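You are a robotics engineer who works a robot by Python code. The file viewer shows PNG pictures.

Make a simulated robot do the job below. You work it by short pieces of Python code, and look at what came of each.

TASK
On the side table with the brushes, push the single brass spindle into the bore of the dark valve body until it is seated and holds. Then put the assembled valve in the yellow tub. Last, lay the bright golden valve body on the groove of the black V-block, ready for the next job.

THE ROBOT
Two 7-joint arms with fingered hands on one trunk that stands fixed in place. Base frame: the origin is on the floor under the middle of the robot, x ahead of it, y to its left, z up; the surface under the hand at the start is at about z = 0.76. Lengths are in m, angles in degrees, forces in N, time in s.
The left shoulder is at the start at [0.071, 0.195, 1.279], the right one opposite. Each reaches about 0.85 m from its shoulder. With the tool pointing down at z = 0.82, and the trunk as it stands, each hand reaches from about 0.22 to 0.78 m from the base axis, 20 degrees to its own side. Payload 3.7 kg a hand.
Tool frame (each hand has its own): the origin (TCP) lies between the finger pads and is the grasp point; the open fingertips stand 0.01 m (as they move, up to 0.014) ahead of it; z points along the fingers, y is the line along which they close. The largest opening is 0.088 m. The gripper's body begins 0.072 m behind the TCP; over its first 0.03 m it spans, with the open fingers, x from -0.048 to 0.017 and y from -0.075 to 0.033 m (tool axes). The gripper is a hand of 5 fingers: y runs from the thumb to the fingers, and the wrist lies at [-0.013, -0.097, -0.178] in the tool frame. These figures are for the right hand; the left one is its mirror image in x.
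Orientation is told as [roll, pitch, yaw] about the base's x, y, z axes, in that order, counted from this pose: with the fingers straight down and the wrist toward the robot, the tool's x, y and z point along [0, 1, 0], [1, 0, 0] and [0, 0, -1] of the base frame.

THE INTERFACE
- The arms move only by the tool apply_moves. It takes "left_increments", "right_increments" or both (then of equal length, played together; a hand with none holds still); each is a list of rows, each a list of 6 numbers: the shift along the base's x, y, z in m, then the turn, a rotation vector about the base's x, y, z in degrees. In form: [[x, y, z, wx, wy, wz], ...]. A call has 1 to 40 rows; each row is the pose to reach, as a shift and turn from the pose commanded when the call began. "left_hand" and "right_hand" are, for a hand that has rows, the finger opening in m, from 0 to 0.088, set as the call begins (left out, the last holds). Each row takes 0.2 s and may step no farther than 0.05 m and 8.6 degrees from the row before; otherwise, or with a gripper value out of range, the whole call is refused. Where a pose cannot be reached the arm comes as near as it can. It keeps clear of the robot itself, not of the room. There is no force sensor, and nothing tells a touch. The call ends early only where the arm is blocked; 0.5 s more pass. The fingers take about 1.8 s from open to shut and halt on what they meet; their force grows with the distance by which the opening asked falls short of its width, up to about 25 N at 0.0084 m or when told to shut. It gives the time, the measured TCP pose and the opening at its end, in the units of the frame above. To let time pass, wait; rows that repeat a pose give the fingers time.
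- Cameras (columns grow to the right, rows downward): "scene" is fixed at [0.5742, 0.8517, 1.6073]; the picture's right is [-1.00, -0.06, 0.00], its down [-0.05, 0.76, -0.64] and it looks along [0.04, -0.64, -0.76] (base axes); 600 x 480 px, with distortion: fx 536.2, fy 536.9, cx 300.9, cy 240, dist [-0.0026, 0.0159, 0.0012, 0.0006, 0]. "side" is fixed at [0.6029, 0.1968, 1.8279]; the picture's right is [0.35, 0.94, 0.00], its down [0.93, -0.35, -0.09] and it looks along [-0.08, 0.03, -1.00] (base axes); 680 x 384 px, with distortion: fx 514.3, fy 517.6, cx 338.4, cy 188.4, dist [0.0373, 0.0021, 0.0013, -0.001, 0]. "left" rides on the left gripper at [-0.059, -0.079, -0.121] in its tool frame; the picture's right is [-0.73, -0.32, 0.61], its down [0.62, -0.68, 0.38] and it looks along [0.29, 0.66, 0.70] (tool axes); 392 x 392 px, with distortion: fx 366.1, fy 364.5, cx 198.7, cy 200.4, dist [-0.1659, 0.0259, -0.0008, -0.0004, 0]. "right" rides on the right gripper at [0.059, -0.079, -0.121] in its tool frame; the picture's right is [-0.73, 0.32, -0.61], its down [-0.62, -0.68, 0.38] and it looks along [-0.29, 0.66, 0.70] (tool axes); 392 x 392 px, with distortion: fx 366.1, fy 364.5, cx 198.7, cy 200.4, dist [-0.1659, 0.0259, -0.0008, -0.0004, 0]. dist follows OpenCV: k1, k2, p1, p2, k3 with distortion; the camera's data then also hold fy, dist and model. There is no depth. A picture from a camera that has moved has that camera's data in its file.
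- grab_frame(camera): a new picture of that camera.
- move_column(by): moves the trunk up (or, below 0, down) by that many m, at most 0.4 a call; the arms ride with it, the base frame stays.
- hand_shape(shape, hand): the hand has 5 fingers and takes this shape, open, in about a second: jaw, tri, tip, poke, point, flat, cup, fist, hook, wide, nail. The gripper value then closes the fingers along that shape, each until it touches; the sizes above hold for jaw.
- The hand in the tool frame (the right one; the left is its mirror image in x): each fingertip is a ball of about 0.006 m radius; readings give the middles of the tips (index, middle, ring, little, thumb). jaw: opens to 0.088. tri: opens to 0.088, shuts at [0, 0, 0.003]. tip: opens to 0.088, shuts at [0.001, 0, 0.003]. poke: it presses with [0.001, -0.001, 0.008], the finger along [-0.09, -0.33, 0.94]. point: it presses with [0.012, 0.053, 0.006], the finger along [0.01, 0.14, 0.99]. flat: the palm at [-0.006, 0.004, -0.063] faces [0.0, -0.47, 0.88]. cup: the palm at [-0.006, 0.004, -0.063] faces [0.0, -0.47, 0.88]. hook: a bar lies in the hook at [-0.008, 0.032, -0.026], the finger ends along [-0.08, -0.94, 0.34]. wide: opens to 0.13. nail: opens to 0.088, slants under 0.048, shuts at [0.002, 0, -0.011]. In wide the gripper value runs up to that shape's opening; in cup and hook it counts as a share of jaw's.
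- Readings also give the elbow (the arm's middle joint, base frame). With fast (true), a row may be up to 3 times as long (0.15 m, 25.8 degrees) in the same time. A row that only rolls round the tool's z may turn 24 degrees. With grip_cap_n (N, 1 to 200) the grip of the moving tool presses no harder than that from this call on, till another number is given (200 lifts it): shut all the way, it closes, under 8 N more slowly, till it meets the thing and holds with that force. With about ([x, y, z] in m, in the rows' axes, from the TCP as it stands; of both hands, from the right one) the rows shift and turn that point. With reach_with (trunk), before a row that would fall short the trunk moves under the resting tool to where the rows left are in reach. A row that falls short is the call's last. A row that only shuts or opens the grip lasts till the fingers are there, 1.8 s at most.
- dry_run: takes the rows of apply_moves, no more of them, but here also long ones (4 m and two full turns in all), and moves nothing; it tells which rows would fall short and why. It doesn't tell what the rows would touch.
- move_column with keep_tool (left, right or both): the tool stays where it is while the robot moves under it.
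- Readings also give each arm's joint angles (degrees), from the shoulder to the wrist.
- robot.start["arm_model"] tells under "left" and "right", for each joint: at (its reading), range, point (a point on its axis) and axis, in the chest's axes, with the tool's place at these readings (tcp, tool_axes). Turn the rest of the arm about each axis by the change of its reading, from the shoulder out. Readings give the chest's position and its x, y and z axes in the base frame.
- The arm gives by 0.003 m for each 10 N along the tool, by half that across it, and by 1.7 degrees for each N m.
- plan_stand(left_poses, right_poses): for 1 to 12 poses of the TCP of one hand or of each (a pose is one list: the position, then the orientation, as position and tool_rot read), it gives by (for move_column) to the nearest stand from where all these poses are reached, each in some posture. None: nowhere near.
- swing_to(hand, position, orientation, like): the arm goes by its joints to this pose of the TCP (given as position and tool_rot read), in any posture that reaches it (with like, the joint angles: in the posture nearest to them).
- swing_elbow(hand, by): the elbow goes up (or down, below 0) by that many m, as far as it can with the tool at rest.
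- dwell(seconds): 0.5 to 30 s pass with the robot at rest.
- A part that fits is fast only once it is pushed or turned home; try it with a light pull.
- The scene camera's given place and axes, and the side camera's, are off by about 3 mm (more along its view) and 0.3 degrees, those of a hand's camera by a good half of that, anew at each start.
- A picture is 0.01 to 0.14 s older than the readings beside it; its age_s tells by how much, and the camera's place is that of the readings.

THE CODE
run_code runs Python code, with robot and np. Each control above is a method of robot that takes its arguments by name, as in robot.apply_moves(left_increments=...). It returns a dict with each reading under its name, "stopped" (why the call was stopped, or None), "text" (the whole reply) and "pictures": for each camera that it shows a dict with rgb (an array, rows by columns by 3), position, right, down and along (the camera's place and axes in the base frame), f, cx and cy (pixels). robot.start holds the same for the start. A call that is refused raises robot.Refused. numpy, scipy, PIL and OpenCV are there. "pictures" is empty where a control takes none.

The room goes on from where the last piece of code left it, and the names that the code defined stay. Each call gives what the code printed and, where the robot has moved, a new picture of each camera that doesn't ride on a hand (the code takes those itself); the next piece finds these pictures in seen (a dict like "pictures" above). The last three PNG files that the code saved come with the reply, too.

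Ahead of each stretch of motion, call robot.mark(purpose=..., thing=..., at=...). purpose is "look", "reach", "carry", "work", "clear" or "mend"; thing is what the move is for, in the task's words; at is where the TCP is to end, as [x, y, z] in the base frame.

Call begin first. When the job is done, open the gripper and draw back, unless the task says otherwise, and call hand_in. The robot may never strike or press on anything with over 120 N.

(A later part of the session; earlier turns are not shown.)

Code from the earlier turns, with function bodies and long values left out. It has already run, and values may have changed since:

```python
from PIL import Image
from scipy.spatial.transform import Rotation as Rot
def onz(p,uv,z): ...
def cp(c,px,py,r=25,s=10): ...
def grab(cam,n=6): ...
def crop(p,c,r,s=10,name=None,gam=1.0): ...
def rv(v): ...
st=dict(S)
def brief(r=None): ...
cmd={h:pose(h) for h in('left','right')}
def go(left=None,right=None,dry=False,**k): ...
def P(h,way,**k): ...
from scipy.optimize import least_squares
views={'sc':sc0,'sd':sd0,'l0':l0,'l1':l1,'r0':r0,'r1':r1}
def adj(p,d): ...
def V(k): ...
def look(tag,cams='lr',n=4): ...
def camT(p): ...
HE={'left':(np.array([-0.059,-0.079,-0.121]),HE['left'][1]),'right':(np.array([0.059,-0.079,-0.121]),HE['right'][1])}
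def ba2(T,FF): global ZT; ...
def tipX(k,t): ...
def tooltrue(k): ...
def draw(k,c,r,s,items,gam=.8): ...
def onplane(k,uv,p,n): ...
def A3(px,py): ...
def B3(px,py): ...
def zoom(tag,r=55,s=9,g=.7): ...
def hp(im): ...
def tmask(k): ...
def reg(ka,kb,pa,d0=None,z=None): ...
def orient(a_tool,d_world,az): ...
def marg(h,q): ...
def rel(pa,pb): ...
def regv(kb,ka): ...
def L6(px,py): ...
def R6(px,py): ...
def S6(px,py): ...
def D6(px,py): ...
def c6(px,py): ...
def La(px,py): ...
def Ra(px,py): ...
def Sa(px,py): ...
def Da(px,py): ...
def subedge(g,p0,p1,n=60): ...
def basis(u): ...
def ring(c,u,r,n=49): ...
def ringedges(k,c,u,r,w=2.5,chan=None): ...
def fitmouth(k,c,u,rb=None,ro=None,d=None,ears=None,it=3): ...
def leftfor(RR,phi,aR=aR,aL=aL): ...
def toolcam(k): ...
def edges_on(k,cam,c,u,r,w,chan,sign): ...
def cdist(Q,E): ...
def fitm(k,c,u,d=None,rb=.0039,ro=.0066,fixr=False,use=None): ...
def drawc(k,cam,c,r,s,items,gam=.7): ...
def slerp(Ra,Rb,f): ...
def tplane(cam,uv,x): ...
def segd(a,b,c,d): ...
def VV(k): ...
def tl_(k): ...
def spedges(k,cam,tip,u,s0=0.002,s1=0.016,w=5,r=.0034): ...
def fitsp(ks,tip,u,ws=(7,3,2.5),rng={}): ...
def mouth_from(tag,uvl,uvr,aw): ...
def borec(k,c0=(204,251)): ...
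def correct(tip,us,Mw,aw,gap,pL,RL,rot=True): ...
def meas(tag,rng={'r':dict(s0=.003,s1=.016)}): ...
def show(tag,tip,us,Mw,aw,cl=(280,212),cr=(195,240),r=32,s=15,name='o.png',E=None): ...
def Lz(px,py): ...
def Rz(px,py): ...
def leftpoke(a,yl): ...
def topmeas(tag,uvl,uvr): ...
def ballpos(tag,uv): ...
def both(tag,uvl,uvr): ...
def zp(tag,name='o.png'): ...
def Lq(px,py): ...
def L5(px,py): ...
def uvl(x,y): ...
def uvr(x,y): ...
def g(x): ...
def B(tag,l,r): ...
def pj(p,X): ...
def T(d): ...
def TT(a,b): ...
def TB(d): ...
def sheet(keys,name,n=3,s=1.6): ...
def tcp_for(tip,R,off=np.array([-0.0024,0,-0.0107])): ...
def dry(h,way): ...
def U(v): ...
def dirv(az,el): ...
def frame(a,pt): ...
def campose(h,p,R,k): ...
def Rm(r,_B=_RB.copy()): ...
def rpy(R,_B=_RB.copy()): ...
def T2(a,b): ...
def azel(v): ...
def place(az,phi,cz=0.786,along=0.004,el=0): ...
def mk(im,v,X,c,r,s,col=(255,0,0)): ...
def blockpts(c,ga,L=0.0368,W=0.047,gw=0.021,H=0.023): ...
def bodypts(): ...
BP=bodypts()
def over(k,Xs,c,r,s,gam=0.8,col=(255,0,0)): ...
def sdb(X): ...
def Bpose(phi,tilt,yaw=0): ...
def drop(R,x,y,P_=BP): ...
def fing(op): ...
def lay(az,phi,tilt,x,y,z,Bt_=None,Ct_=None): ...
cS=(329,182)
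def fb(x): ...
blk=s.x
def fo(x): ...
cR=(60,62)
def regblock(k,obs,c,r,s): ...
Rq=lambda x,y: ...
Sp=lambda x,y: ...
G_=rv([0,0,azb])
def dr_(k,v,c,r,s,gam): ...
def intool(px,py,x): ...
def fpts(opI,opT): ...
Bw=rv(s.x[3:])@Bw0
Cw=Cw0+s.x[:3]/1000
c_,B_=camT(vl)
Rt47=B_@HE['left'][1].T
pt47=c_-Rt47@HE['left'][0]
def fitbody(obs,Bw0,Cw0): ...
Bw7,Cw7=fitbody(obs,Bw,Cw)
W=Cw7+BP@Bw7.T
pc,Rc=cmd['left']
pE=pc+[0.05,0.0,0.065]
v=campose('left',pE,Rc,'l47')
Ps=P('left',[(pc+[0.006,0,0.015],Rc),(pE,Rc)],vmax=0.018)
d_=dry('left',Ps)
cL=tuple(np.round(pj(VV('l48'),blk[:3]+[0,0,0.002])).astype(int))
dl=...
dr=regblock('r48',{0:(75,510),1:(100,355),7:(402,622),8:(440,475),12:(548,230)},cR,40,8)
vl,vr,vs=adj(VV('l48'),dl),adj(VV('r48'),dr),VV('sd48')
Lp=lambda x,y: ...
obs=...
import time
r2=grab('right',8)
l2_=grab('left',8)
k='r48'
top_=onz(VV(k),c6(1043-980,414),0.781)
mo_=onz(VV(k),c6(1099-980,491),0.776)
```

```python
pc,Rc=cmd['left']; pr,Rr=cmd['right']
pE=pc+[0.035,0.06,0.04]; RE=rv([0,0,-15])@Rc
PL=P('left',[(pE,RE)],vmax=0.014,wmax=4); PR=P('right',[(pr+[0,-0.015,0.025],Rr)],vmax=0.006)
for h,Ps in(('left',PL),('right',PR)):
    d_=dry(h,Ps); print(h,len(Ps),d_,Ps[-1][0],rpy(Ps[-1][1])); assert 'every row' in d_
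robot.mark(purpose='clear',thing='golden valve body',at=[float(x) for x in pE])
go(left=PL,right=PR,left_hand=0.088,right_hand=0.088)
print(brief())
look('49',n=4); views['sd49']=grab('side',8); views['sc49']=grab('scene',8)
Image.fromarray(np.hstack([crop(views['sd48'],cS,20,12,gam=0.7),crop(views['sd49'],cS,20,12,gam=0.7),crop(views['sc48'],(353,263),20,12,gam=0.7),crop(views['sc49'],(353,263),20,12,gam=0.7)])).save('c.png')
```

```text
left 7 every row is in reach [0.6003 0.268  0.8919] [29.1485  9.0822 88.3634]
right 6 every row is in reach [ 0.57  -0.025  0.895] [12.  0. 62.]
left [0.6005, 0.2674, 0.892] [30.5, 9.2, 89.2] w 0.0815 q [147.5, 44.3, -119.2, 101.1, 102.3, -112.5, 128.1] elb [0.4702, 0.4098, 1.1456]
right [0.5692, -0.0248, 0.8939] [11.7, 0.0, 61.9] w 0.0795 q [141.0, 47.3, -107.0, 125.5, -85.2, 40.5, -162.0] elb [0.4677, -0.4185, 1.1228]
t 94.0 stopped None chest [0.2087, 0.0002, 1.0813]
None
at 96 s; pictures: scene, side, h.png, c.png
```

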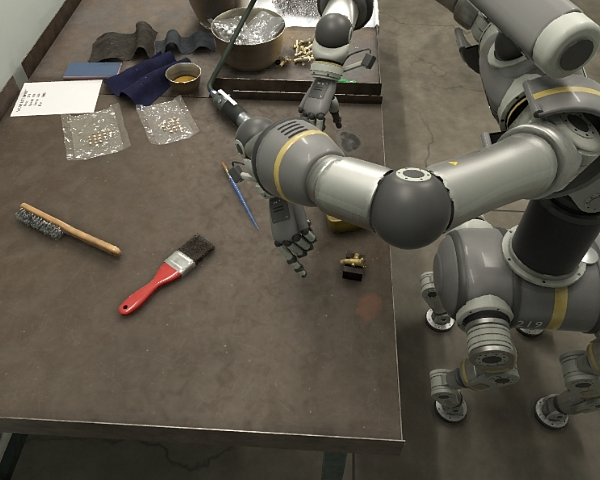

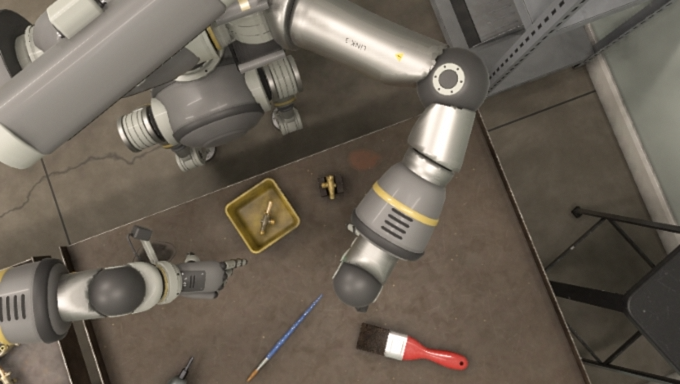

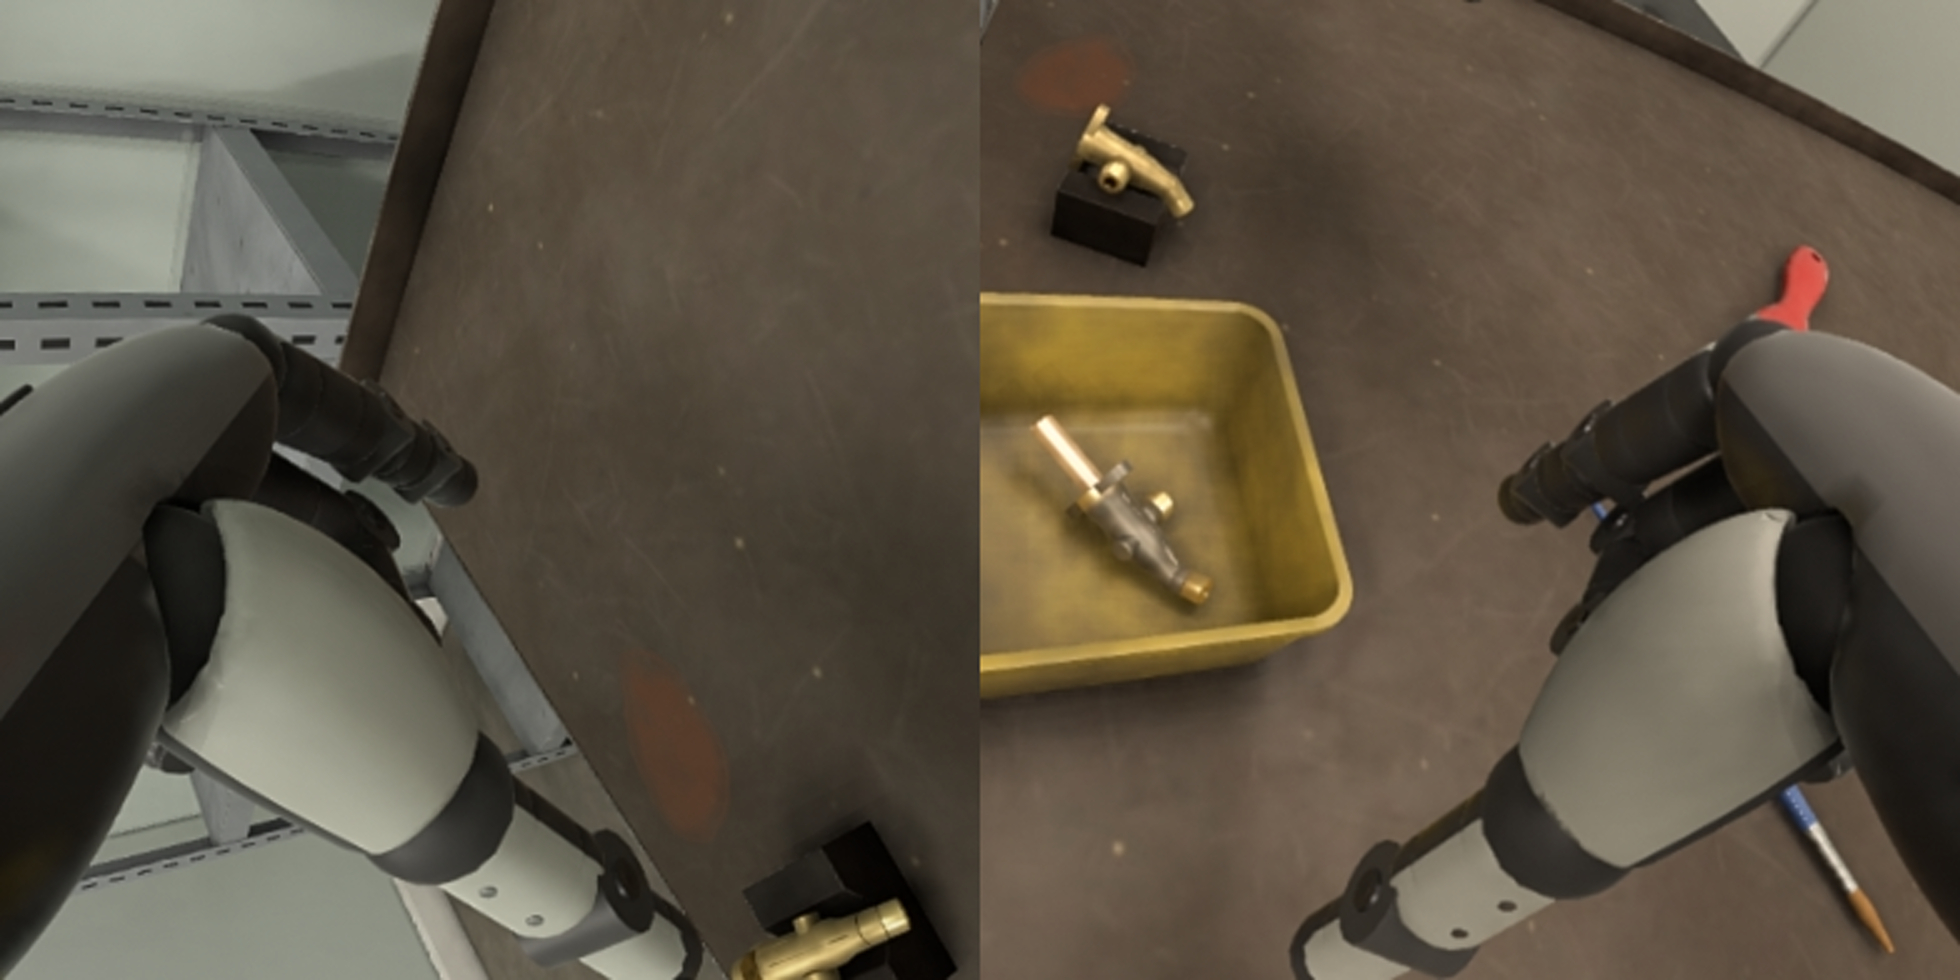

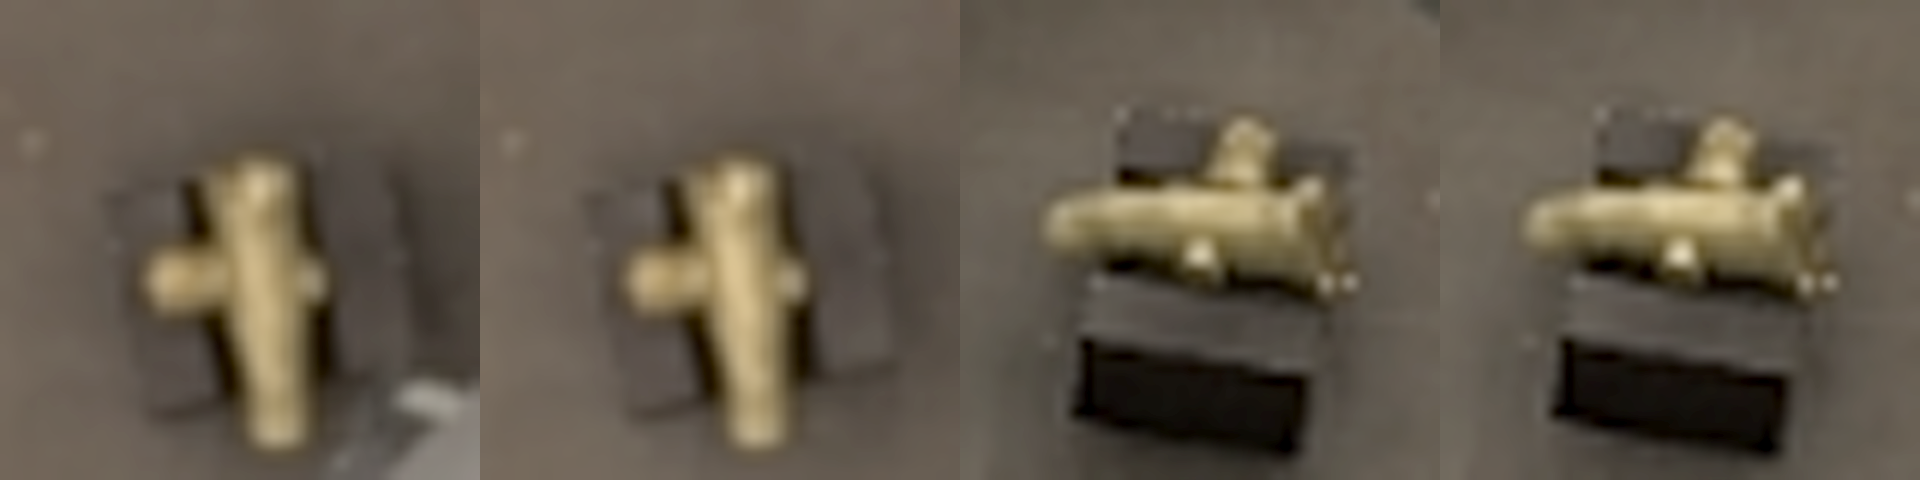

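Request:
hand_in()

```text
Handed in.
```

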